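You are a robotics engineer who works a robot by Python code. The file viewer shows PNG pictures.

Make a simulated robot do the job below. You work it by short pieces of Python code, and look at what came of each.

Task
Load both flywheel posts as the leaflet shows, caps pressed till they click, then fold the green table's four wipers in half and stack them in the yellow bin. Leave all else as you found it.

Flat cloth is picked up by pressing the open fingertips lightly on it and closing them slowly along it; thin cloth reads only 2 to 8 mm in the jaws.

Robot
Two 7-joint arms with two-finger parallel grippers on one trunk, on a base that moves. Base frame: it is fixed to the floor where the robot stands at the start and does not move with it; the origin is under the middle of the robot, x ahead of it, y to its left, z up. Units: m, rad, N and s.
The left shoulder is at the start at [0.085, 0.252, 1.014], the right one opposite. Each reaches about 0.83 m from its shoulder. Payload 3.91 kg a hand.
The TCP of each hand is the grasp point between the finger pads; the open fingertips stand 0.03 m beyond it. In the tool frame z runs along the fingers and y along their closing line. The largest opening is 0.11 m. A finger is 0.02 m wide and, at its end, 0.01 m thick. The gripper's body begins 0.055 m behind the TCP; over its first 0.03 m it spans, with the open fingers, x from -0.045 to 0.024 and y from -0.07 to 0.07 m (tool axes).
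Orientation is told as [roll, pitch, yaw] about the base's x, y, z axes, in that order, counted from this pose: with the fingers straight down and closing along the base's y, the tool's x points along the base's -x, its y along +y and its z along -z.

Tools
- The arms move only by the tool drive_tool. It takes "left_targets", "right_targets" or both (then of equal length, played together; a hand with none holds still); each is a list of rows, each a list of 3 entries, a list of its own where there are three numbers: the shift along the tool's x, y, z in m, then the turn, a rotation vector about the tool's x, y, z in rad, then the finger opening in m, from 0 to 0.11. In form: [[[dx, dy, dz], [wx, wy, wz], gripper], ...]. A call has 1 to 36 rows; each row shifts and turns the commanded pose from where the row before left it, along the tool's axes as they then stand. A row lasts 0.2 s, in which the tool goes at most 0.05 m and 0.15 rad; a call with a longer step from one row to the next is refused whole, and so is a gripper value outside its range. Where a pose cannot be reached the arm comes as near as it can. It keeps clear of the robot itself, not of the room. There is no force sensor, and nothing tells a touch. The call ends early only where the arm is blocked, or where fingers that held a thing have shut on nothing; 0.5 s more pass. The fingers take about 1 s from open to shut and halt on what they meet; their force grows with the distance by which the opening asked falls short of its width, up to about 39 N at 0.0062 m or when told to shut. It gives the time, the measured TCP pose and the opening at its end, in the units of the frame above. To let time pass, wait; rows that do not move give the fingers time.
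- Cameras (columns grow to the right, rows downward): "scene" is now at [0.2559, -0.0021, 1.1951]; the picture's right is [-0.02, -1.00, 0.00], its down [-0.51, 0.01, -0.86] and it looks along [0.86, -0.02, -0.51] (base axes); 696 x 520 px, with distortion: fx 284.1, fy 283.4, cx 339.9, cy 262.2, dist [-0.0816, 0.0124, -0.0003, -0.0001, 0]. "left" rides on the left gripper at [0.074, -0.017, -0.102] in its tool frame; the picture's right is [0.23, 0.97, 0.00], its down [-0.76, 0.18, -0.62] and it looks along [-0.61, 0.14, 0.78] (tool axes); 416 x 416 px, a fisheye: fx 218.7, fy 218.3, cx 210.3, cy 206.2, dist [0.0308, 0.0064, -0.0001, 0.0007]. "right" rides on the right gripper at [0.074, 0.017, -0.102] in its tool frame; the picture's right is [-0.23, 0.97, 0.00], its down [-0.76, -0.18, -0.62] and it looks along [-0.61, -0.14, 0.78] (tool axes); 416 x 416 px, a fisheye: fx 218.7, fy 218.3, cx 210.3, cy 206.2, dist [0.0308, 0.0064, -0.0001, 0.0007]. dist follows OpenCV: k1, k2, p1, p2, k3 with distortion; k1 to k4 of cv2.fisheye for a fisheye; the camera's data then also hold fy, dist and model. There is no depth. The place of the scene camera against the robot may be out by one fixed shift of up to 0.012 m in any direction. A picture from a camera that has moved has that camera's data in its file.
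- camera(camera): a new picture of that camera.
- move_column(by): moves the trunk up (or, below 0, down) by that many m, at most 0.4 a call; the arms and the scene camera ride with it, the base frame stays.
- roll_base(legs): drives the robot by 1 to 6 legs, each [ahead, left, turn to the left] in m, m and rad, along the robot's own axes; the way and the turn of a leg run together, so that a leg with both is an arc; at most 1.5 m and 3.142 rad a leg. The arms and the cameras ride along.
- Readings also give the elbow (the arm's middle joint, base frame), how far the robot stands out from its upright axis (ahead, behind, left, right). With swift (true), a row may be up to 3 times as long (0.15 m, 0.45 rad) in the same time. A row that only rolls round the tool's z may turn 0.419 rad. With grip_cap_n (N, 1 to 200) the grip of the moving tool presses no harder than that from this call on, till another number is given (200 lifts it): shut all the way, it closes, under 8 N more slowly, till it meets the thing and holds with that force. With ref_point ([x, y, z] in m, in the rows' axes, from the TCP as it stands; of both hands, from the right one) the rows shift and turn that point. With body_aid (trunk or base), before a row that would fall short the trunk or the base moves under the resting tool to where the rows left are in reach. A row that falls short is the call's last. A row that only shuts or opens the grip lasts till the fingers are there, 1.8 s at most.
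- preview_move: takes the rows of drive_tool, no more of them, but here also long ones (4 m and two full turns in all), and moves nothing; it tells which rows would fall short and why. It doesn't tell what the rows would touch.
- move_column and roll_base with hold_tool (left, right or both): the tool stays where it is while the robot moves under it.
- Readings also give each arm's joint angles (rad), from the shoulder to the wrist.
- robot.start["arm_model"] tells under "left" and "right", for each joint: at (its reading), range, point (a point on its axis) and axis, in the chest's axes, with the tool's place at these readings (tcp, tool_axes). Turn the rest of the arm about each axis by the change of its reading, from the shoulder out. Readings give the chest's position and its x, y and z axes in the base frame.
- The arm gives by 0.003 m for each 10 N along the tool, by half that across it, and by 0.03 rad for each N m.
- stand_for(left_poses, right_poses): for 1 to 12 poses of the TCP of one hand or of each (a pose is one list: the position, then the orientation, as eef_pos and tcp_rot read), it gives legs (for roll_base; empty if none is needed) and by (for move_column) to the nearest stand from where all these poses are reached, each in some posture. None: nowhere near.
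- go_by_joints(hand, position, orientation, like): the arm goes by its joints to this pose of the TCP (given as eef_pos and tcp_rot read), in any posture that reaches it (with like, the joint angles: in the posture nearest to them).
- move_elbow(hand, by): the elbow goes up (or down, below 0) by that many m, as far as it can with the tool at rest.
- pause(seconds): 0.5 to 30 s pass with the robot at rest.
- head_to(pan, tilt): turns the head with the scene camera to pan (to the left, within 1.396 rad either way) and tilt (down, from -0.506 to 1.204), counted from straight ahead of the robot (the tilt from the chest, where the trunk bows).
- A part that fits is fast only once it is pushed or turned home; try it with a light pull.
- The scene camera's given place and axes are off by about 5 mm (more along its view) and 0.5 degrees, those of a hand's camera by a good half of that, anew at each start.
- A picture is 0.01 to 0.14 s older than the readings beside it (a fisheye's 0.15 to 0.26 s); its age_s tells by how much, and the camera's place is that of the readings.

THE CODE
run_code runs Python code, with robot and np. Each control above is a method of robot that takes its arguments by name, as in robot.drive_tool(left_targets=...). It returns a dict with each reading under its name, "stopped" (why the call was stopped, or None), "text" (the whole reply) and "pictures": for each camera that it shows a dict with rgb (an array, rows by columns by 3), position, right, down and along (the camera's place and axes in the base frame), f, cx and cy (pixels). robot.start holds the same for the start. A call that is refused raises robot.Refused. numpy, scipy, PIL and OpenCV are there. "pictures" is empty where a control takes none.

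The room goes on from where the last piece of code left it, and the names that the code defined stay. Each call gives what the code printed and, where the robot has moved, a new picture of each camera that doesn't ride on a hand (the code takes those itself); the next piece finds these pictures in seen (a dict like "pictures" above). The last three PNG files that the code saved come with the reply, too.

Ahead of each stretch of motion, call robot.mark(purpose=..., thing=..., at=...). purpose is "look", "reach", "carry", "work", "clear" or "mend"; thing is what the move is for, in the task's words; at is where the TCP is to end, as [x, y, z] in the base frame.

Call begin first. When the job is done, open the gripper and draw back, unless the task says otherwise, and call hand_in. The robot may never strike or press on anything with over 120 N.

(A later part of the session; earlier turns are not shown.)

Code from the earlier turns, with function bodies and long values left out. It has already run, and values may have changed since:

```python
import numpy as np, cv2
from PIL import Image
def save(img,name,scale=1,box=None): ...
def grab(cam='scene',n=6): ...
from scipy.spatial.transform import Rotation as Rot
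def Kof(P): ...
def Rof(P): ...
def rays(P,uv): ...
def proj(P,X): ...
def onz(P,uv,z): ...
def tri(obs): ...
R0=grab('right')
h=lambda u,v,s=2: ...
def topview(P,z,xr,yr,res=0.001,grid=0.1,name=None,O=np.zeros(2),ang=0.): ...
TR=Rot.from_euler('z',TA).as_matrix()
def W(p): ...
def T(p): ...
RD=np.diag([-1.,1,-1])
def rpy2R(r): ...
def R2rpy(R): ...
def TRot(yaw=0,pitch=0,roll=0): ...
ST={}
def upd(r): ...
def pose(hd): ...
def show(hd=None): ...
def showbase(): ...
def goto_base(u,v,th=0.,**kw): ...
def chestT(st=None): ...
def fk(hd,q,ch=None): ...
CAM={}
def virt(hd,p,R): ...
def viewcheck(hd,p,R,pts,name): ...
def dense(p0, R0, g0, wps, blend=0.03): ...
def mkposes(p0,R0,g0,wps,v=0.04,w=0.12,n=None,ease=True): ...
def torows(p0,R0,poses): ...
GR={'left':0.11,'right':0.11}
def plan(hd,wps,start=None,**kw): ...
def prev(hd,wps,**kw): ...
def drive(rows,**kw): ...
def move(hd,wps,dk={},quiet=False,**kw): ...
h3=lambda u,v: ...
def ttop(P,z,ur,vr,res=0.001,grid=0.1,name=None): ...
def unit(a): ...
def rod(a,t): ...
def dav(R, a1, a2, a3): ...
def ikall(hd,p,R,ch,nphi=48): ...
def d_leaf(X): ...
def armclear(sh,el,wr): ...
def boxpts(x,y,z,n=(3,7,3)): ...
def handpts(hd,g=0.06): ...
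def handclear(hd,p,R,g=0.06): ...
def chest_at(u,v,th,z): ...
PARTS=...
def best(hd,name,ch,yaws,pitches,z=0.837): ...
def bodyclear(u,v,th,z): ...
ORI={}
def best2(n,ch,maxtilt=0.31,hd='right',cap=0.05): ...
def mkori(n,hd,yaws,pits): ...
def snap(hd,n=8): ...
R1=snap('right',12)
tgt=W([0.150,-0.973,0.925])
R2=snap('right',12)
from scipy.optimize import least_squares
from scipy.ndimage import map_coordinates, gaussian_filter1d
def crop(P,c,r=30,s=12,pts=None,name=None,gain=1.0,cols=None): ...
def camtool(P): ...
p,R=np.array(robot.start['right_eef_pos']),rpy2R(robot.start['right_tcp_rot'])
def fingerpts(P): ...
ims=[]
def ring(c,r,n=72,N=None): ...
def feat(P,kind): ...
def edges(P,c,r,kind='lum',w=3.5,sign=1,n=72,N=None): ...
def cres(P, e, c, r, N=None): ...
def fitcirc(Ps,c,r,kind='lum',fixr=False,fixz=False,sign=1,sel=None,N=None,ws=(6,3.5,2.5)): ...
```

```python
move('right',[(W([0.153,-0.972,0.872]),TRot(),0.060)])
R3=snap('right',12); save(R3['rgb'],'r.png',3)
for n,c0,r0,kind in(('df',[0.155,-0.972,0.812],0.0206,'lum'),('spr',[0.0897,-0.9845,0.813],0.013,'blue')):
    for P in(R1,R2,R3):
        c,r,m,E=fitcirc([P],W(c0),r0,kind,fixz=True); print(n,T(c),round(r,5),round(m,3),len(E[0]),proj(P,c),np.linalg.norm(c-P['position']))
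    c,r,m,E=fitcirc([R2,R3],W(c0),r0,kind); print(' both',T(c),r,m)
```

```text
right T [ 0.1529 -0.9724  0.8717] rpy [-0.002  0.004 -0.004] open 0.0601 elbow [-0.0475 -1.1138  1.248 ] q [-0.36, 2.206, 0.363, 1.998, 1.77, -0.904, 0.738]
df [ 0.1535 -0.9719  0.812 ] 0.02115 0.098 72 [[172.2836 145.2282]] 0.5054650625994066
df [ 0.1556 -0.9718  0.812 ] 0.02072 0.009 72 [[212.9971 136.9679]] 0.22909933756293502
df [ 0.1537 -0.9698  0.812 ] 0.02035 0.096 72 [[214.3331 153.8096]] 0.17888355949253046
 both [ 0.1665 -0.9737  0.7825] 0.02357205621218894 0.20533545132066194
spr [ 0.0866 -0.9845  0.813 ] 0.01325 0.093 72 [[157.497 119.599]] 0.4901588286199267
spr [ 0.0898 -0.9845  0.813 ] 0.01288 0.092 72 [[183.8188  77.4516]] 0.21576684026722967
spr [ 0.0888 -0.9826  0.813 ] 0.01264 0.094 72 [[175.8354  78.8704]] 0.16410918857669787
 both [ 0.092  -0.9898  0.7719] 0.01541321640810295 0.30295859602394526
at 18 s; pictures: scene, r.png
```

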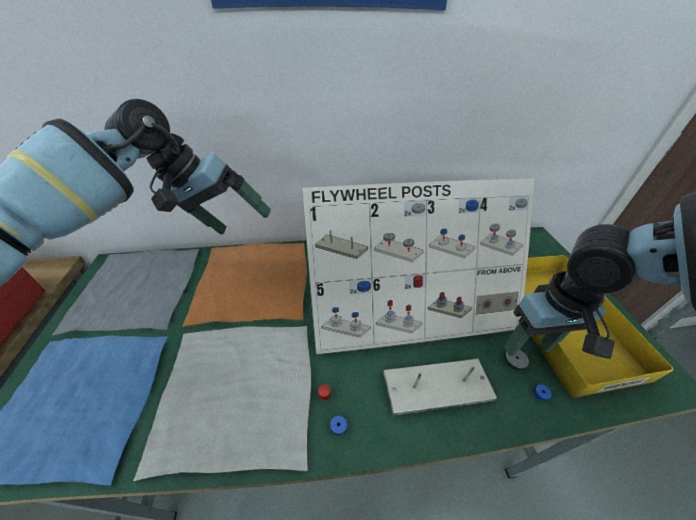

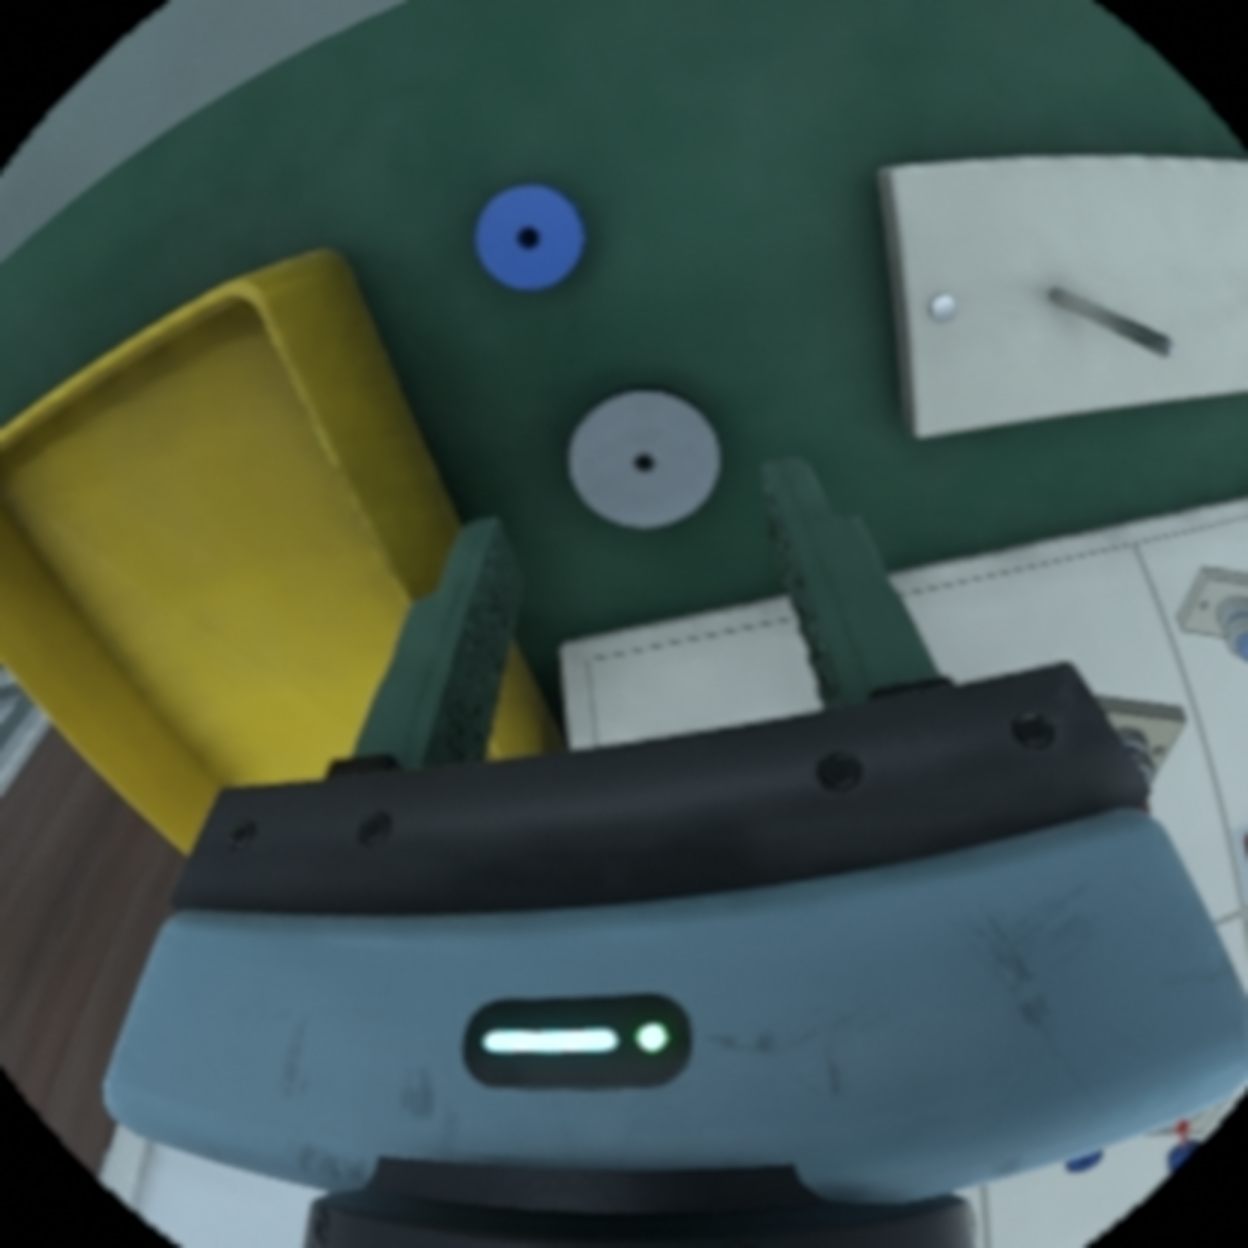

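```python
CT={'right':(np.array([0.0744,0.0165,-0.1006]),np.mean([camtool(P)[1] for P in(R1,R2,R3)],0)),'left':CAM['left']}
def fixcam(P):
    Q=dict(P); p,R=P['tool']; c,C=CT[P['hd']]; Q['position']=p+R@c; Q['right'],Q['down'],Q['along']=(R@C).T; return Q
def rel(hd,d,g=None,step=0.02,rot=None,dk={},tool=False,hold=0):
    p,R=pose(hd); dt=np.array(d,float) if tool else R.T@(TR@np.array(d,float)); n=max(1,int(np.ceil(np.linalg.norm(dt)/step-1e-9))); g0=GR[hd]; g1=g0 if g is None else g
    rows=[[(dt/n).tolist(),[0,0,0],float(g0+(g1-g0)*(i+1)/n)] for i in range(n)]+[[[0,0,0],[0,0,0],float(g1)]]*hold
    r=drive({hd:rows},**dk); show(hd); return r
c,r_,m,E=fitcirc([fixcam(R3)],W([0.155,-0.971,0.802]),0.0214,fixz=True); print(T(c),r_)
d=T(c)-T(pose('right')[0]); d[2]=0.8285-0.8717; print(d)
rel('right',d,step=0.016)
R4=snap('right',12); save(R4['rgb'],'r.png',3)
c,r_,m,E=fitcirc([fixcam(R4)],c,0.0214,fixz=True); print(T(c),r_,m)
c2,r2,m,E=fitcirc([fixcam(R4)],W([0.089,-0.983,0.805]),0.0134,'blue',fixz=True); print(T(c2),r2,m)
for P in(R1,R2,R3):
    a=fitcirc([fixcam(P)],c,0.0214,fixz=True); b=fitcirc([fixcam(P)],c2,0.0134,'blue',fixz=True); print(T(a[0]),a[1],T(b[0]),b[1],np.linalg.norm(a[0]-b[0]))
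print(np.linalg.norm(c-c2))
```

```text
[ 0.1556 -0.9706  0.802 ] 0.021334299389139954
[ 0.0027  0.0018 -0.0432]
right T [ 0.1564 -0.9699  0.829 ] rpy [ 0.     0.003 -0.002] open 0.0601 elbow [-0.0241 -1.1046  1.229 ] q [-0.497, 2.248, 0.375, 1.948, 1.717, -0.805, 0.771]
[ 0.1556 -0.9706  0.802 ] 0.0214 nan
[ 0.0876 -0.9835  0.805 ] 0.013276183735678777 0.04952819864530698
[ 0.1548 -0.9741  0.802 ] 0.021521964442993095 [ 0.0863 -0.9863  0.805 ] 0.013428748718481709 0.06969543594169941
[ 0.157  -0.9722  0.802 ] 0.021489295440237737 [ 0.0886 -0.9852  0.805 ] 0.01323554370430117 0.06966148934804406
[ 0.1556 -0.9706  0.802 ] 0.02133228284079691 [ 0.0875 -0.9837  0.805 ] 0.013105446619364238 0.06940703091529872
0.06922361354088641
at 19 s; pictures: scene, r.png
```

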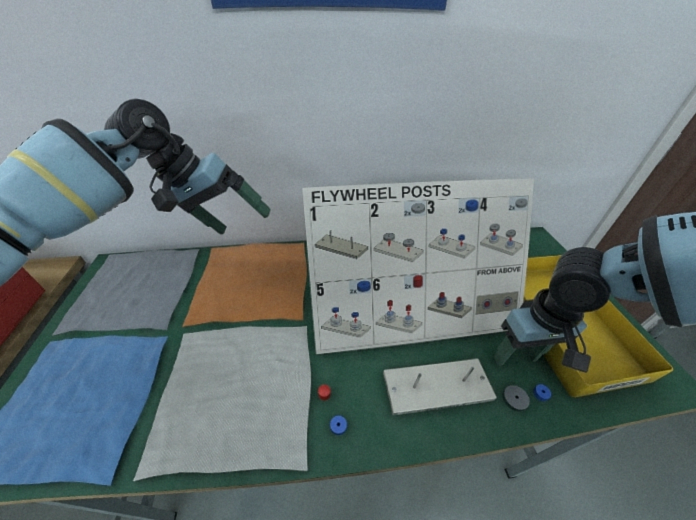

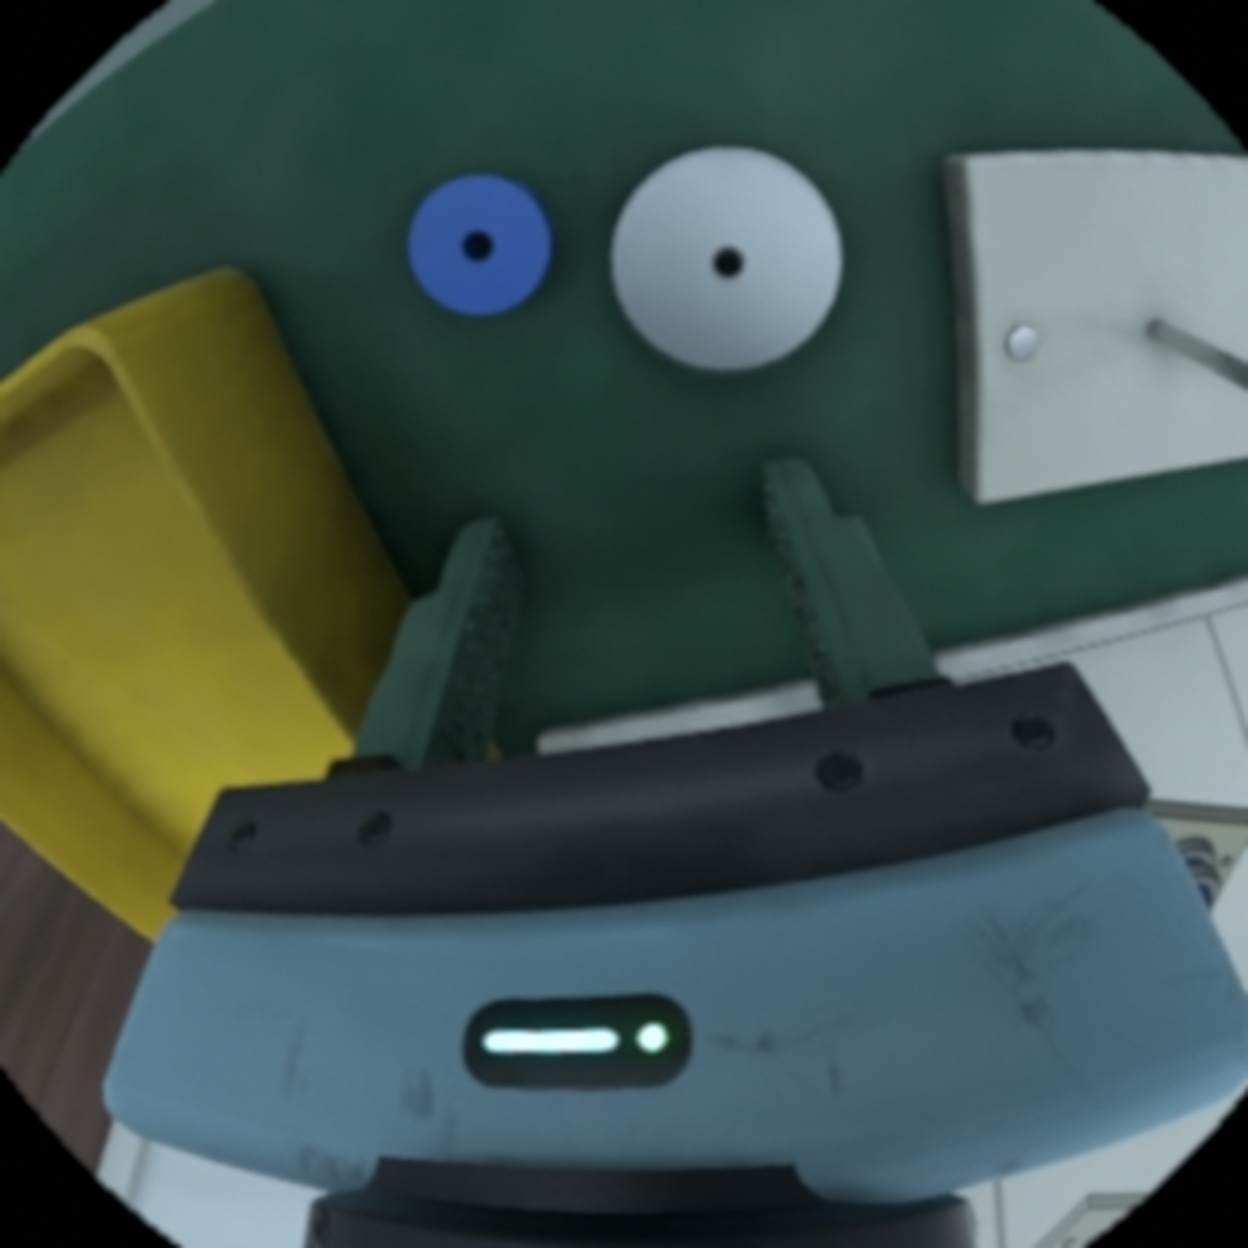

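```python
F4=fixcam(R4)
c,r_,m,E=fitcirc([F4],onz(F4,h3(727,259),0.802),0.0214,fixz=True); print(T(c),r_,m)
cd=T(c)
Rd=TRot(0.9)
wps=[(W([0.150,-0.967,0.856]),TRot(0.08),None,0.03),(W([cd[0],cd[1],0.858]),Rd,0.060)]
prev('right',wps)
robot.mark(purpose='mend',thing='front flywheel disc',at=W([cd[0],cd[1],0.827]).tolist())
move('right',wps)
R5=snap('right',12); save(R5['rgb'],'r.png',3)
F5=fixcam(R5)
c5,r5,m,E=fitcirc([F5],c,0.0214,fixz=True); print(T(c5),r5,m)
b=fitcirc([F5],c2,0.0134,'blue',fixz=True); print(T(b[0]),b[1:3])
```

```text
[ 0.1021 -0.9396  0.802 ] 0.0217541784950282 0.09131860425413715
every row is in reach
right T [ 0.1014 -0.9399  0.8583] rpy [-0.003 -0.003  0.9  ] open 0.0601 elbow [-0.0556 -1.1208  1.2441] q [-0.344, 2.175, 0.333, 2.211, 1.573, -0.874, 0.087]
[ 0.0949 -0.9331  0.802 ] 0.016532200230826744 0.6213014668779192
[ 0.0864 -0.9824  0.805 ] (np.float64(0.01339833928382144), np.float64(0.12032868720416254))
at 21 s; pictures: scene, r.png
```

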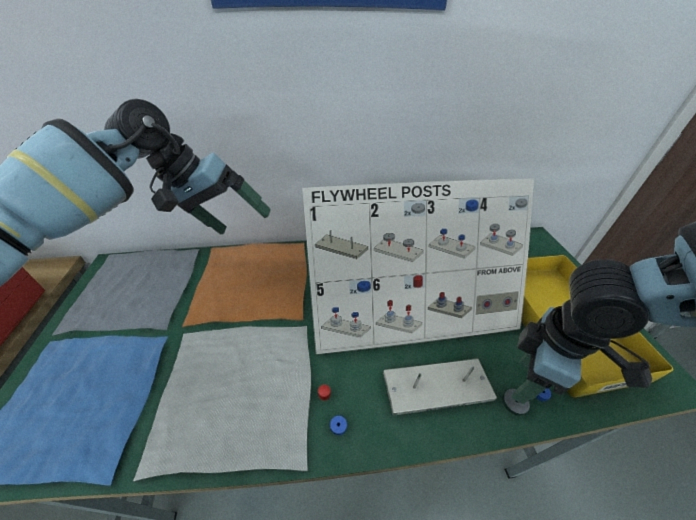

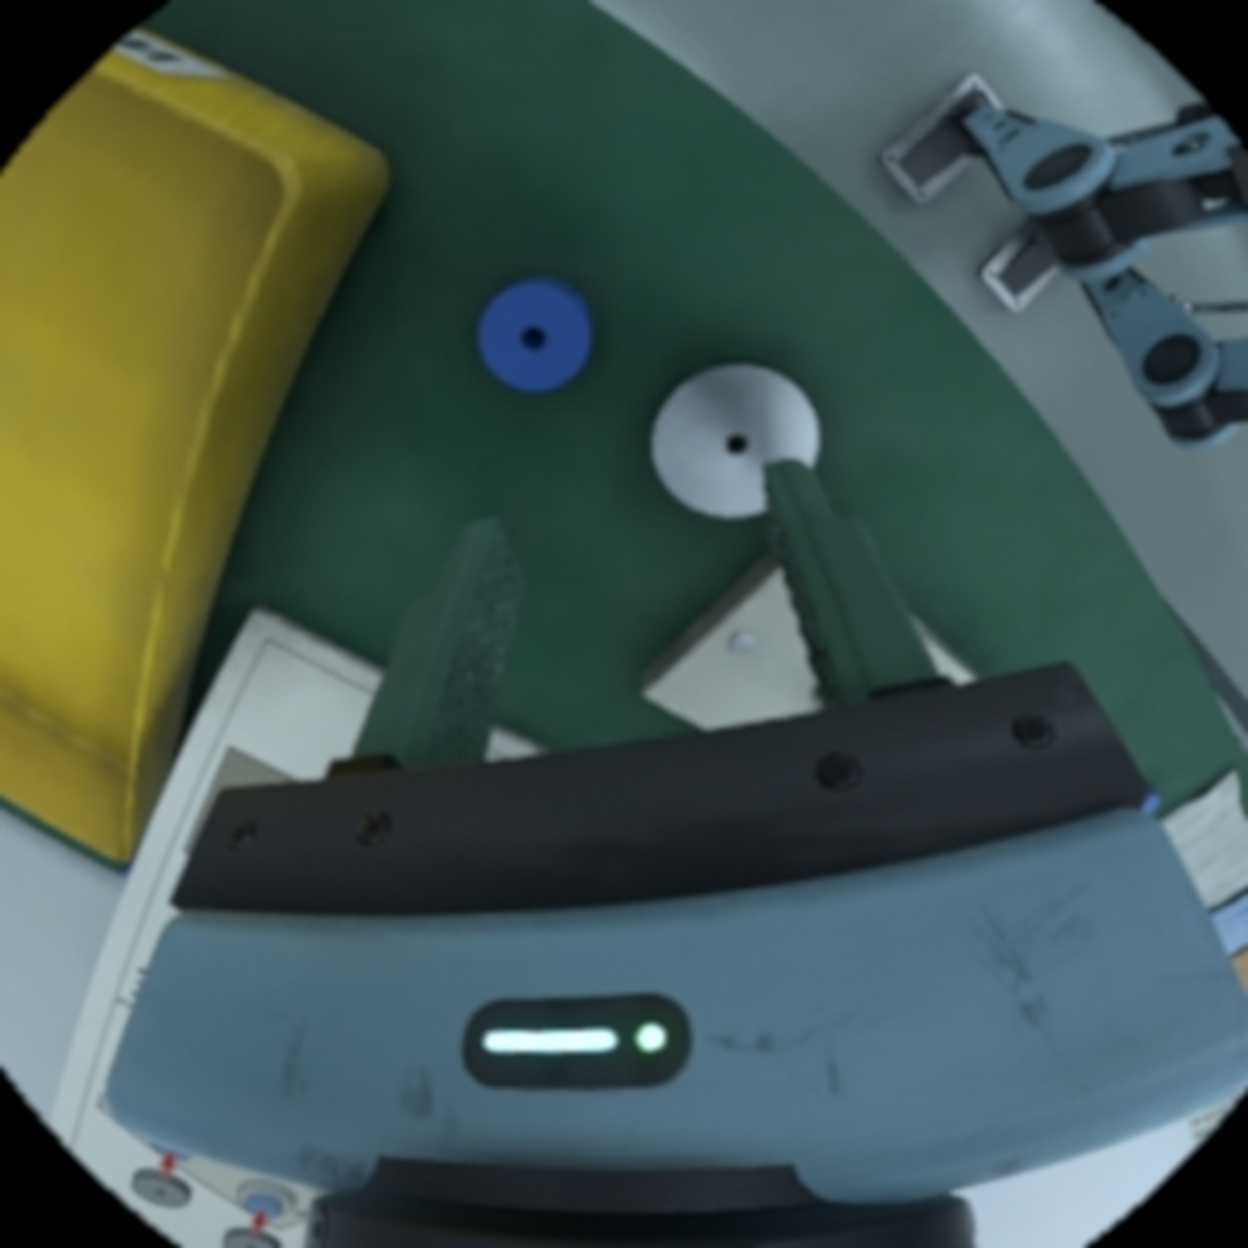

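```python
a5=fitcirc([F5],onz(F5,h3(737,443),0.802),0.0214,fixz=True); print(T(a5[0]),a5[1:3],proj(F5,a5[0]),proj(F5,b[0]),ST['time'])
r=upd(robot.pause(seconds=0.5)); show('right')
R6=snap('right',12); F6=fixcam(R6)
a6=fitcirc([F6],a5[0],0.0214,fixz=True); b6=fitcirc([F6],b[0],0.0134,'blue',fixz=True)
print(T(a6[0]),a6[1:3],proj(F6,a6[0]),T(b6[0]),b6[1],proj(F6,b6[0]),ST['time'])
print([robot.camera(camera='right')['pictures']['right']['age_s'] for i in range(4)])
```

```text
[ 0.0782 -0.9253  0.802 ] (np.float64(0.021798332710634437), np.float64(0.09901477339315339)) [[245.0322 147.8707]] [[177.5883 112.1379]] 21.2
right T [ 0.1014 -0.9397  0.8583] rpy [-0.003 -0.003  0.898] open 0.0601 elbow [-0.0556 -1.1208  1.2441] q [-0.344, 2.175, 0.333, 2.211, 1.574, -0.874, 0.089]
[ 0.0789 -0.9257  0.802 ] (np.float64(0.021787490067164423), np.float64(0.10768346358623454)) [[243.8926 147.9708]] [ 0.0866 -0.9829  0.805 ] 0.01350670935839999 [[176.6613 111.8186]] 21.7
[0.221, 0.221, 0.221, 0.221]
at 22 s; pictures: scene
```

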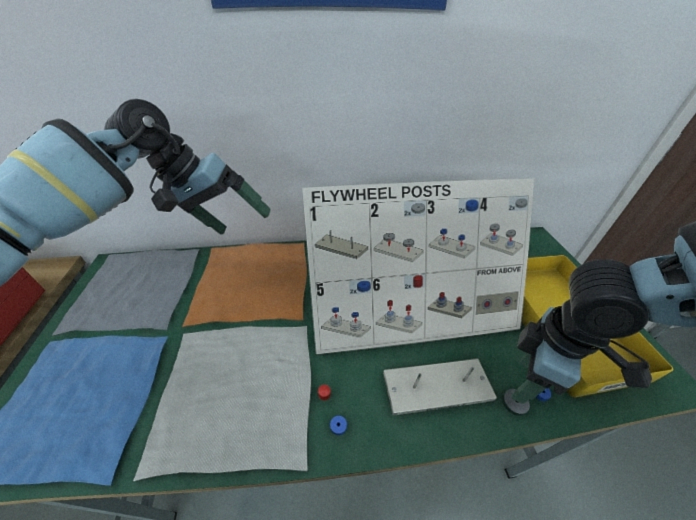

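```python
def relpath(hd,ds,g=None,step=0.02,hold=2,dk={},quiet=False):
    # ds: list of table-frame shifts (optionally with own step), orientation untouched
    p,R=pose(hd); rows=[]; g0=GR[hd]; g1=g0 if g is None else g
    for d in ds:
        st=d[3] if len(d)>3 else step
        dt=R.T@(TR@np.array(d[:3],float)); n=max(1,int(np.ceil(np.linalg.norm(dt)/st-1e-9)))
        rows+=[[(dt/n).tolist(),[0,0,0],float(g1)] for i in range(n)]
    rows+=[[[0,0,0],[0,0,0],float(g1)]]*hold
    r=drive({hd:rows},**dk)
    if not quiet: show(hd)
    return r
c=fitcirc([F6],onz(F6,proj(F6,a6[0]),0.804),0.0215,fixz=True)[0]
d=T(c)-T(pose('right')[0]); print(d)
relpath('right',[[d[0],d[1],-0.012,0.016],[0,0,0.8285-0.8583+0.012,0.01]],hold=1)
R7=snap('right',12); F7=fixcam(R7); save(R7['rgb'],'r.png',3)
a7=fitcirc([F7],c,0.0215,fixz=True); print(T(a7[0]),a7[1:3]); b7=fitcirc([F7],b6[0],0.0134,'blue',fixz=True); print(T(b7[0]),b7[1:3])
```

```text
[-0.023   0.0133 -0.0543]
right T [ 0.0778 -0.9267  0.829 ] rpy [ 0.002 -0.003  0.899] open 0.0601 elbow [-0.041  -1.1168  1.2318] q [-0.436, 2.197, 0.325, 2.267, 1.428, -0.813, 0.241]
[ 0.0776 -0.9267  0.804 ] (np.float64(0.021252669387471595), np.float64(0.1015796867786571))
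[ 0.086  -0.9826  0.805 ] (np.float64(0.013113695371595279), np.float64(0.11025871447061203))
at 23 s; pictures: scene, r.png
```

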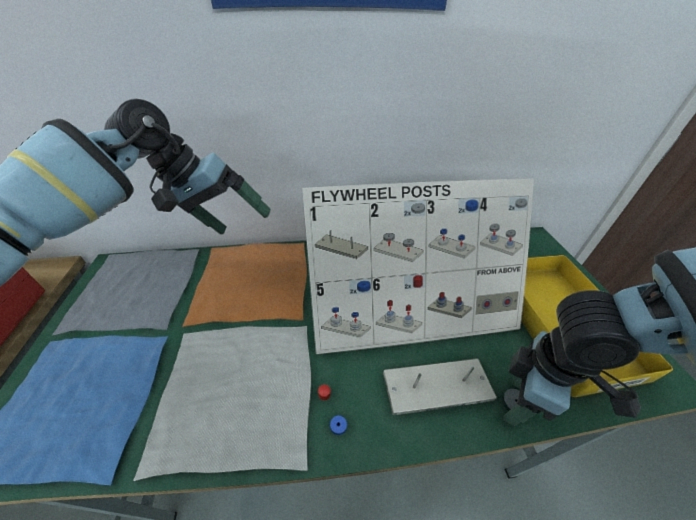

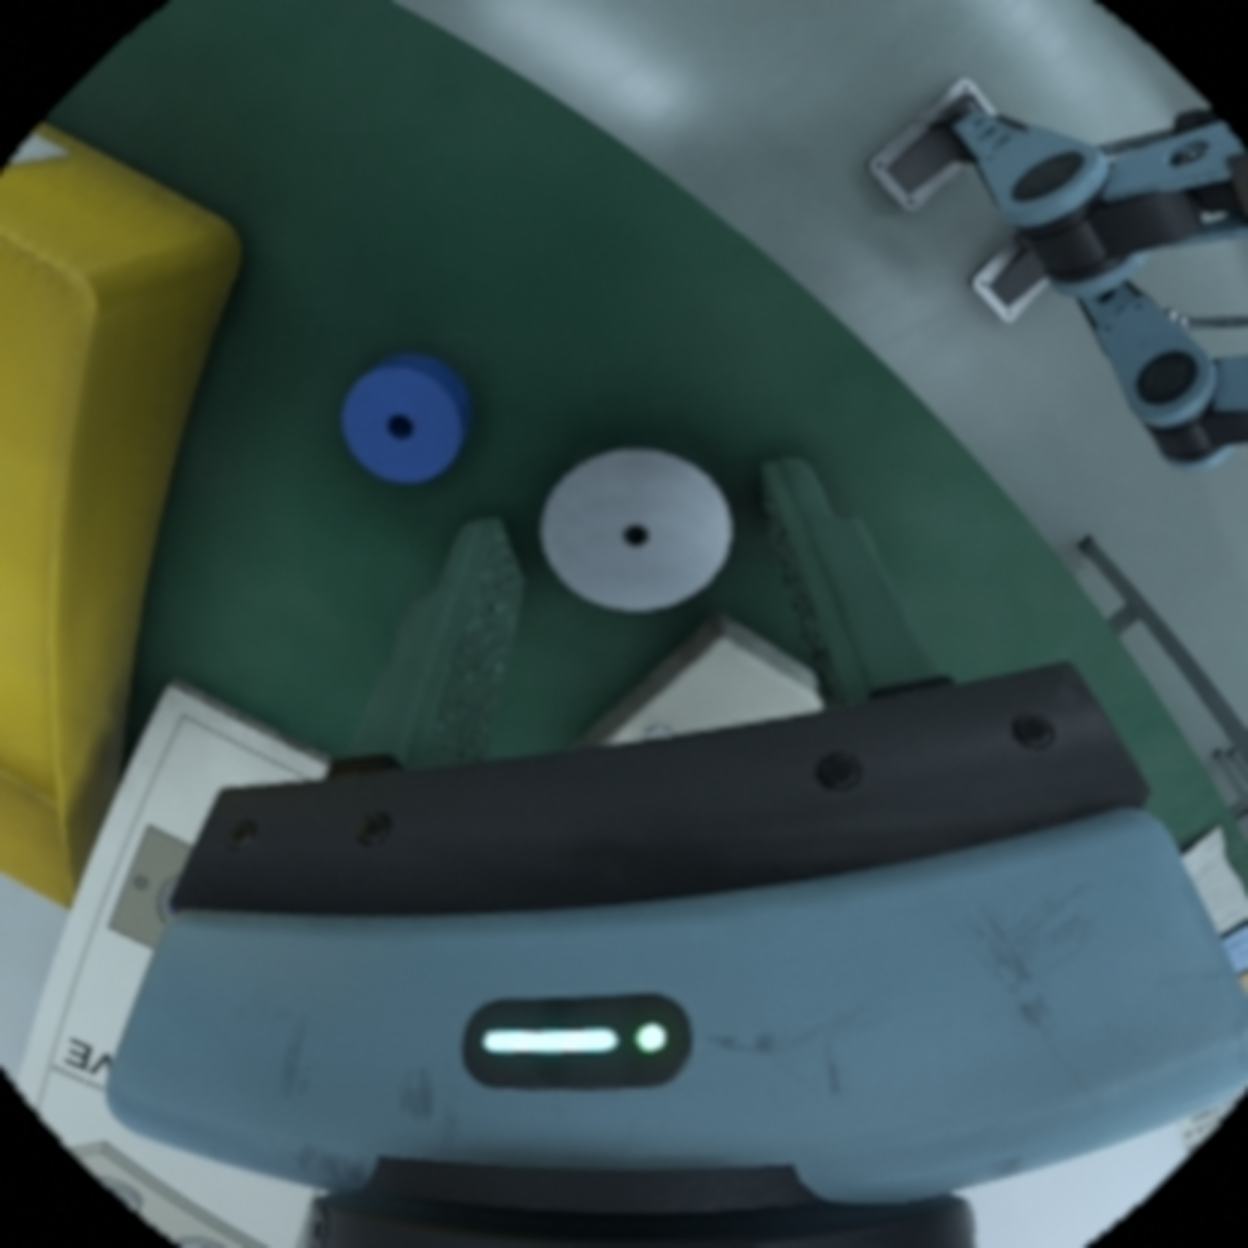

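```python
robot.mark(purpose='reach',thing='front flywheel disc',at=W([0.078,-0.927,0.8265]).tolist())
drive({'right':[[[0,0,0.0025],[0,0,0],0.060],[[0,0,0],[0,0,0],0.0]]},grip_cap_n=22); show('right')
R8=snap('right',12); F8=fixcam(R8); save(R8['rgb'],'r.png',3)
a8=fitcirc([F8],a7[0],0.0215,fixr=True); print(T(a8[0]),a8[1:3]); b8=fitcirc([F8],b7[0],0.0134,'blue',fixr=True); print(T(b8[0]),b8[1:3])
b8=fitcirc([F7],b7[0],0.0134,'blue',fixr=True); print(T(b8[0]),b8[1:3])
```

```text
right T [ 0.0776 -0.9256  0.8291] rpy [0.004 0.    0.904] open 0.0398 elbow [-0.0395 -1.1153  1.2331] q [-0.44, 2.204, 0.328, 2.265, 1.433, -0.813, 0.239]
[ 0.0783 -0.9253  0.8036] (0.0215, np.float64(0.1213579464501015))
[ 0.0879 -0.9826  0.8039] (0.0134, np.float64(0.09643009964722013))
[ 0.0875 -0.9827  0.8023] (0.0134, np.float64(0.09875808206804189))
at 25 s; pictures: scene, r.png
```

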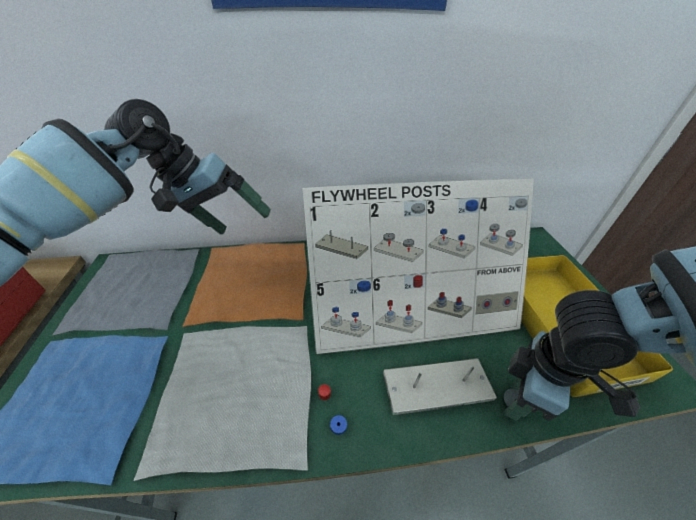

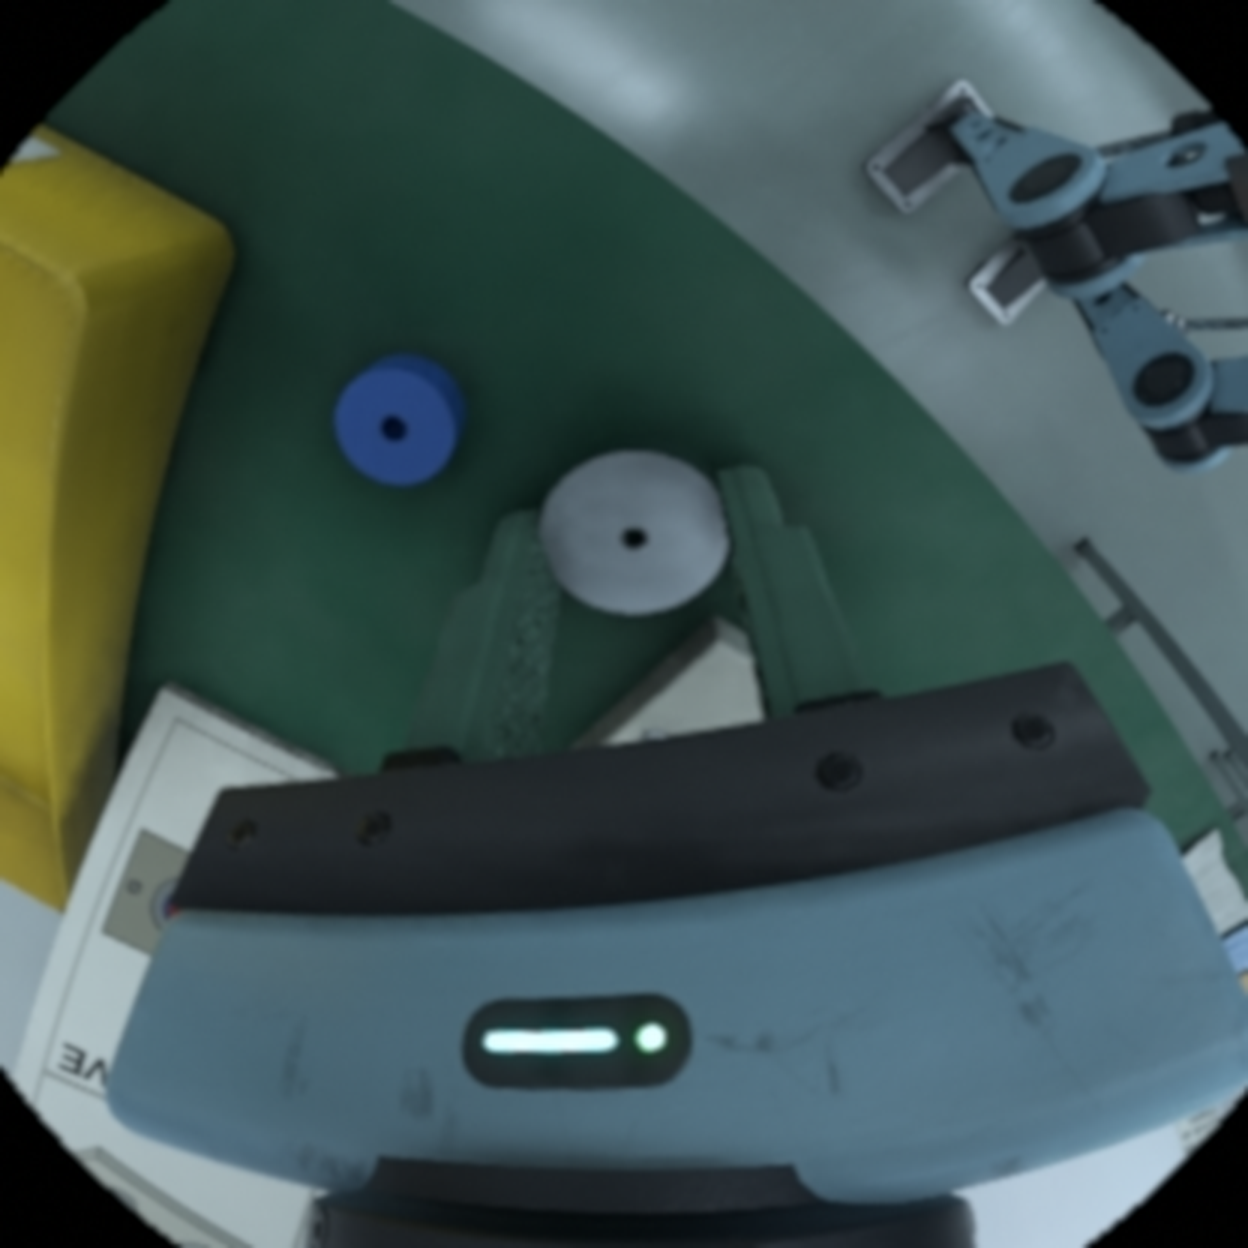

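```python
F1,F2,F3=fixcam(R1),fixcam(R2),fixcam(R3)
for n,o in dict(baseR=[(F2,h3(970,275)),(F3,h3(1054,294)),(F4,h3(1155,328))],tipR=[(F2,h3(1041,308)),(F3,h3(1166,347)),(F1,h(447,255))],
   cFR=[(F2,h3(831,180)),(F3,h3(889,168)),(F4,h3(966,157))],cBR=[(F2,h3(861,391)),(F3,h3(918,437)),(F4,h3(980,502))]).items():
    X,e=tri(o); print(n,T(X),e)
print(T(onz(F2,[h3(970,275),h3(1172,263),h3(831,180),h3(861,391),h3(1239,346),h3(876,286),h3(1235,261)],0.809)))
print(T(onz(F1,[h(397,217),h(562,187),h(570,252),h(412,282)],0.809)))
robot.mark(purpose='carry',thing='flywheel disc to the right post',at=W([0.124,-0.85,0.84]).tolist())
wps=[(W([0.080,-0.925,0.875]),TRot(0.85),0.0,0.03),(W([0.10,-0.895,0.925]),TRot(0.5),0.0),(W([0.124,-0.850,0.925]),TRot(0.2),0.0)]
def moveh(hd,wps,hold=2,dk={},**kw):
    rows=plan(hd,wps,**kw); rows+=[[[0,0,0],[0,0,0],rows[-1][2]]]*hold
    for i in range(0,len(rows),36):
        r=drive({hd:rows[i:i+36]},**dk)
        if r['stopped']: break
    show(hd); return r
moveh('right',wps)
R9=snap('right',12); F9=fixcam(R9); save(R9['rgb'],'r.png',3)
```

```text
baseR [ 0.121  -0.8552  0.8167] [array([-0.1, -1.2]), array([0.6, 0.8]), array([-0.6,  0.8])]
tipR [ 0.1232 -0.8505  0.855 ] [array([ 0.7, -1.5]), array([-1. ,  0.3]), array([0. , 0.5])]
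cFR [ 0.0865 -0.9009  0.8235] [array([-0.3, -0.7]), array([0.4, 0.8]), array([-0. ,  0.2])]
cBR [ 0.1585 -0.8943  0.8125] [array([ 0.6, -1.2]), array([0.2, 0.8]), array([-1.4,  0.9])]
[[ 0.1239 -0.8513  0.809 ]
 [ 0.1224 -0.7615  0.809 ]
 [ 0.088  -0.8967  0.809 ]
 [ 0.1612 -0.8941  0.809 ]
 [ 0.1575 -0.7168  0.809 ]
 [ 0.1245 -0.8858  0.809 ]
 [ 0.1212 -0.7263  0.809 ]]
[[ 0.084  -0.8934  0.809 ]
 [ 0.0843 -0.7182  0.809 ]
 [ 0.1585 -0.7163  0.809 ]
 [ 0.16   -0.8958  0.809 ]]
right T [ 0.1248 -0.8509  0.9215] rpy [-0.002  0.     0.197] open 0.0398 elbow [-0.013  -1.0666  1.2839] q [-0.356, 2.395, 0.593, 2.201, 1.803, -0.953, 0.92]
at 27 s; pictures: scene, r.png
```

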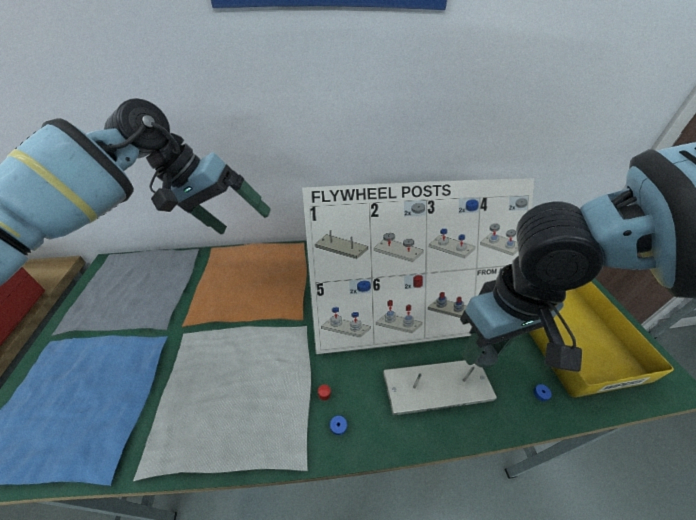

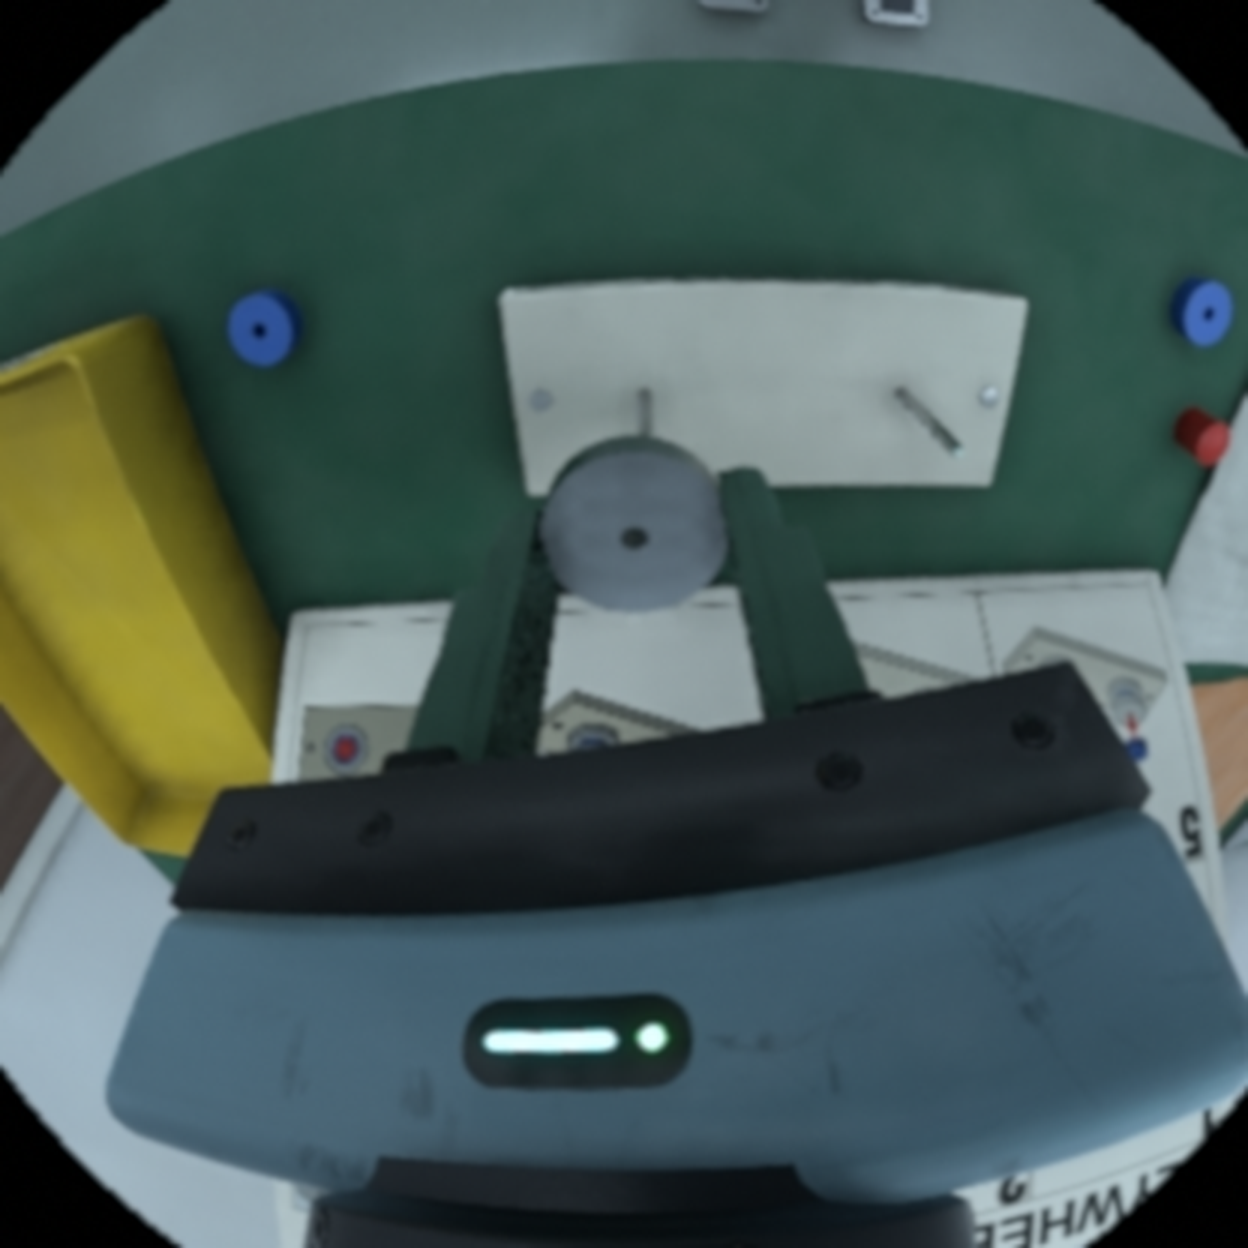

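```python
def gmask(P,part=None):
    # True where the gripper (and the held part) covers the picture
    p,R=P['tool']; g=P['g']; M=np.zeros((416,416),np.uint8)
    def hull(pts):
        uv=proj(P,p+pts@R.T); cv2.fillConvexPoly(M,cv2.convexHull(np.round(uv).astype(np.int32)),1)
    for s in(-1,1):
        hull(boxpts((-0.011,0.011),(s*(g/2-0.001),s*(g/2+0.011)),(0.0,0.031),(2,2,2)))
        hull(boxpts((-0.012,0.012),(s*(g/2-0.001),s*(g/2+0.019)),(-0.06,0.008),(2,2,4)))
    poly=np.array([[0,300],[55,300],[72,260],[200,245],[358,218],[392,270],[416,270],[416,416],[0,416]])
    if P['hd']=='left': poly=np.array([[0,265],[25,265],[30,200],[70,205],[220,240],[355,254],[378,300],[416,300],[416,416],[0,416]])
    cv2.fillPoly(M,[poly.astype(np.int32)],1)
    if part is not None:
        c,r,hh=part; uv=proj(P,np.r_[ring(c,r),ring(c-[0,0,hh],r)]); cv2.fillConvexPoly(M,cv2.convexHull(np.round(uv).astype(np.int32)),1)
    yy,xx=np.mgrid[:416,:416]; M[np.hypot(xx-P['cx'],yy-P['cy'])>240]=1; M[:2]=1;M[:,:2]=1;M[:,-2:]=1
    return cv2.dilate(M,np.ones((7,7),np.uint8))>0
def pert(P,x):
    Q=dict(P); Q['position']=P['position']+x[:3]; Q['right'],Q['down'],Q['along']=(Rot.from_rotvec(x[3:6]).as_matrix()@Rof(P)).T; return Q
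PM=dict(u=0.123,v=-0.8065,z=0.809,yaw=0.0,a=0.075,b=0.178,d=0.045,H=0.046,t=0.010,beta=0.0)
def pl(pm,X):
    c,s=np.cos(pm['yaw']),np.sin(pm['yaw']); X=np.array(X,float).reshape(-1,3)
    return W(np.c_[pm['u']+c*X[:,0]-s*X[:,1],pm['v']+s*X[:,0]+c*X[:,1],pm['z']+X[:,2]])
def segs(pm):
    a,b,d,H=pm['a']/2,pm['b']/2,pm['d'],pm['H']
    return [pl(pm,x) for x in([[-a,-b,0],[-a,b,0]],[[-a,b,0],[a,b,0]],[[a,b,0],[a,-b,0]],[[a,-b,0],[-a,-b,0]],[[0,-d,0],[0,-d,H]],[[0,d,0],[0,d,H]])]
def lineobs(P,pm,M,w=3,posts=(4,5),zmin=0.0):
    F=feat(P,'lum'); out=[]; S=segs(pm); ctr=proj(P,pl(pm,[0,0,0]))[0]
    PMK=np.zeros(F.shape,np.uint8); bd=np.concatenate([proj(P,s[0]+(s[1]-s[0])*np.linspace(0,1,20)[:,None]) for s in S[:4]]); cv2.fillPoly(PMK,[np.round(bd).astype(np.int32)],1); PMK=cv2.erode(PMK,np.ones((7,7),np.uint8))
    for k,(A,B) in enumerate(S):
        if k>3 and k not in posts: out.append(np.zeros((0,2))); continue
        n=[40,20,40,20,14,14][k]; f=np.linspace(0.06,0.94,n) if k<4 else np.linspace(0.12+zmin,0.88,n)
        uv=proj(P,A+(B-A)*f[:,None]); tg=proj(P,A+(B-A)*(f[:,None]+0.01))-uv; nr=np.c_[tg[:,1],-tg[:,0]]; nr/=np.linalg.norm(nr,axis=1)[:,None]
        if k<4: nr*=np.sign(((uv-ctr)*nr).sum(1))[:,None]
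        ww=w if k<4 else w+0.0028*P['f']/np.linalg.norm(A-P['position'])+2
        s=np.arange(-ww,ww+.01,0.1); X=uv[:,None]+nr[:,None]*s[None,:,None]
        Xi=np.round(X).astype(int); ins=(Xi>=0).all((1,2))&(Xi[...,0]<F.shape[1]).all(1)&(Xi[...,1]<F.shape[0]).all(1); Xi=np.clip(Xi,0,[F.shape[1]-1,F.shape[0]-1])
        ok=ins&~M[Xi[:,len(s)//2,1],Xi[:,len(s)//2,0]]
        pr=map_coordinates(F,[X[...,1],X[...,0]],order=3,mode='nearest'); g=-gaussian_filter1d(pr,5,axis=1,order=1,mode='nearest')*10
        if k<4:
            i=g.argmax(1); ok&=(i>2)&(i<len(s)-3)&(g.max(1)>10); off=s[i]
        else:
            ok&=PMK[Xi[...,1],Xi[...,0]].all(1)
            bg=np.linspace(pr[:,:5].mean(1),pr[:,-5:].mean(1),len(s)).T; dk=np.clip(bg-pr,0,None); mx=dk.max(1,keepdims=True); ok&=mx[:,0]>15
            dk=np.clip(dk/np.maximum(mx,1e-6),0.2,0.6)-0.2; off=(dk*s).sum(1)/np.maximum(dk.sum(1),1e-9)
        out.append((uv+nr*off[:,None])[ok])
    return out
def lineres(P,pm,obs):
    S=segs(pm); ctr=pl(pm,[0,0,0])[0]-P['position']; out=[]
    for k,((A,B),e) in enumerate(zip(S,obs)):
        if len(e)==0: continue
        n=unit(np.cross(A-P['position'],B-P['position']))
        if k<4: n=-n*np.sign(n@ctr)
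        out.append(rays(P,e)@n*P['f']-(pm['beta'] if k<4 else 0))
    return np.concatenate(out) if out else np.zeros(0)
def fitcam(P,pm,M,sp=0.004,sr=0.01,ws=(7,4,2.5),x=None,**kw):
    x=np.zeros(6) if x is None else x
    for w in ws:
        obs=lineobs(pert(P,x),pm,M,w,**kw)
        o=least_squares(lambda x:np.r_[lineres(pert(P,x),pm,obs)/0.3,x[:3]/sp,x[3:]/sr],x,loss='soft_l1' if w>3 else 'cauchy',x_scale=1e-3); x=o.x
    return x,obs,np.median(np.abs(o.fun[:-6]))*0.3
a9=fitcirc([F9],pose('right')[0]+[0,0,-0.0255],0.0215,fixr=True,sign=0,ws=(2,1.5))
VS=[(F1,gmask(F1)),(F2,gmask(F2)),(F3,gmask(F3)),(F4,gmask(F4)),(F6,gmask(F6)),(F9,gmask(F9,(a9[0],0.0215,0.008)))]
XS=[]
for P,M in VS:
    x,obs,m=fitcam(P,PM,M); XS.append(x); print(x,[len(o) for o in obs],m)
keys=['u','v','z','yaw','a','b','d','beta']
def ba(VS,XS,PM,keys,sp=0.001,sr=0.004,it=2):
    XS=[x.copy() for x in XS]; pm=dict(PM)
    for _ in range(it):
        OB=[lineobs(pert(P,x),pm,M,2.5) for (P,M),x in zip(VS,XS)]
        def f(y):
            q=dict(pm); q.update(zip(keys,y)); xs=y[len(keys):].reshape(-1,6)
            r=[lineres(pert(P,x),q,o)/0.5 for (P,M),x,o in zip(VS,xs,OB)]
            r=np.concatenate(r); r=np.sign(r)*np.sqrt(np.log1p((r/0.6)**2))*0.6
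            return np.r_[r,(xs[:,:3]/sp).ravel(),((xs[:,3:]-xs[:,3:].mean(0))/sr).ravel(),xs[:,3:].mean(0)/0.01,q['beta']/0.3]
        o=least_squares(f,np.r_[[pm[k] for k in keys],np.ravel(XS)],x_scale=1e-3); pm.update(zip(keys,o.x)); XS=list(o.x[len(keys):].reshape(-1,6))
    sd=np.sqrt(np.diag(np.linalg.inv(o.jac.T@o.jac)))[:len(keys)]
    return pm,XS,OB,sd
PM,XS,OB,sd=ba(VS,XS,PM,keys); print({k:round(float(v),5) for k,v in PM.items()},sd)
for (P,M),x,o in zip(VS,XS,OB):
    print(x,[np.round(np.median(lineres(pert(P,x),PM,[e if i==k else e[:0] for i,e in enumerate(o)])),2) if len(o[k]) else None for k in range(6)])
Q=pert(F9,XS[-1]); pts=np.concatenate([proj(Q,A+(B-A)*np.linspace(0,1,12)[:,None]) for A,B in segs(PM)])
crop(Q,(250,140),100,6,pts,'a.png')
crop(F9,(211,175),42,14,proj(F9,np.r_[ring(a9[0],0.0215,36),ring(a9[0]-[0,0,0.007],0.0215,36),[a9[0]]]),'b.png',gain=1.4)
Q=pert(F3,XS[2]); pts=np.concatenate([proj(Q,A+(B-A)*np.linspace(0,1,12)[:,None]) for A,B in segs(PM)])
crop(Q,(350,100),62,10,pts,'c.png')
```

```text
[ 0.0033 -0.0037 -0.0051  0.0118  0.0023 -0.0075] [40, 20, 40, 20, 14, 14] 0.08824132127110573
[-0.0028 -0.002   0.0009  0.01    0.0015 -0.017 ] [32, 0, 40, 20, 14, 11] 0.08792089121444661
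[-0.0022 -0.0012  0.003  -0.0006 -0.0014 -0.0217] [19, 0, 28, 20, 14, 0] 0.05825857499654429
[-0.0015 -0.0022  0.0009  0.0001  0.0008 -0.02  ] [9, 0, 18, 20, 8, 0] 0.07395175595482487
[ 0.0008 -0.0008 -0.0001 -0.0015  0.0017 -0.0109] [0, 0, 1, 16, 0, 0] 0.08810762135457177
[-0.0014 -0.0035 -0.0032  0.0115 -0.0205 -0.02  ] [40, 20, 15, 20, 9, 14] 0.1435705321643921
{'u': 0.12297, 'v': -0.80265, 'z': 0.80765, 'yaw': 0.02221, 'a': 0.0749, 'b': 0.17922, 'd': 0.04507, 'H': 0.046, 't': 0.01, 'beta': 0.2652} [0.0012 0.001  0.0013 0.0073 0.0007 0.0012 0.0003 0.1518]
[-0.0003  0.0001 -0.0002  0.0055 -0.0021  0.009 ] [np.float64(0.03), np.float64(0.03), np.float64(0.03), np.float64(0.02), np.float64(-0.05), np.float64(0.08)]
[-0.0012  0.0003  0.0009  0.0098 -0.0022  0.0045] [np.float64(0.01), None, np.float64(-0.0), np.float64(-0.07), np.float64(0.31), np.float64(0.13)]
[-0.0003  0.0001  0.0011  0.0077 -0.006   0.0024] [np.float64(0.02), None, np.float64(-0.06), np.float64(-0.07), np.float64(0.06), None]
[ 0.0003  0.0001 -0.0007  0.0043 -0.0048  0.0023] [np.float64(0.09), None, np.float64(0.0), np.float64(-0.08), np.float64(0.15), None]
[ 0.0006 -0.0007 -0.0002  0.0036 -0.0063  0.0018] [None, None, np.float64(-0.14), np.float64(-0.07), None, None]
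[ 0.0009  0.0001 -0.0009  0.0035 -0.0089  0.0018] [np.float64(0.02), np.float64(0.1), np.float64(-0.16), np.float64(0.02), np.float64(-0.02), np.float64(0.04)]
at 27 s; pictures: a.png, b.png, c.png
```

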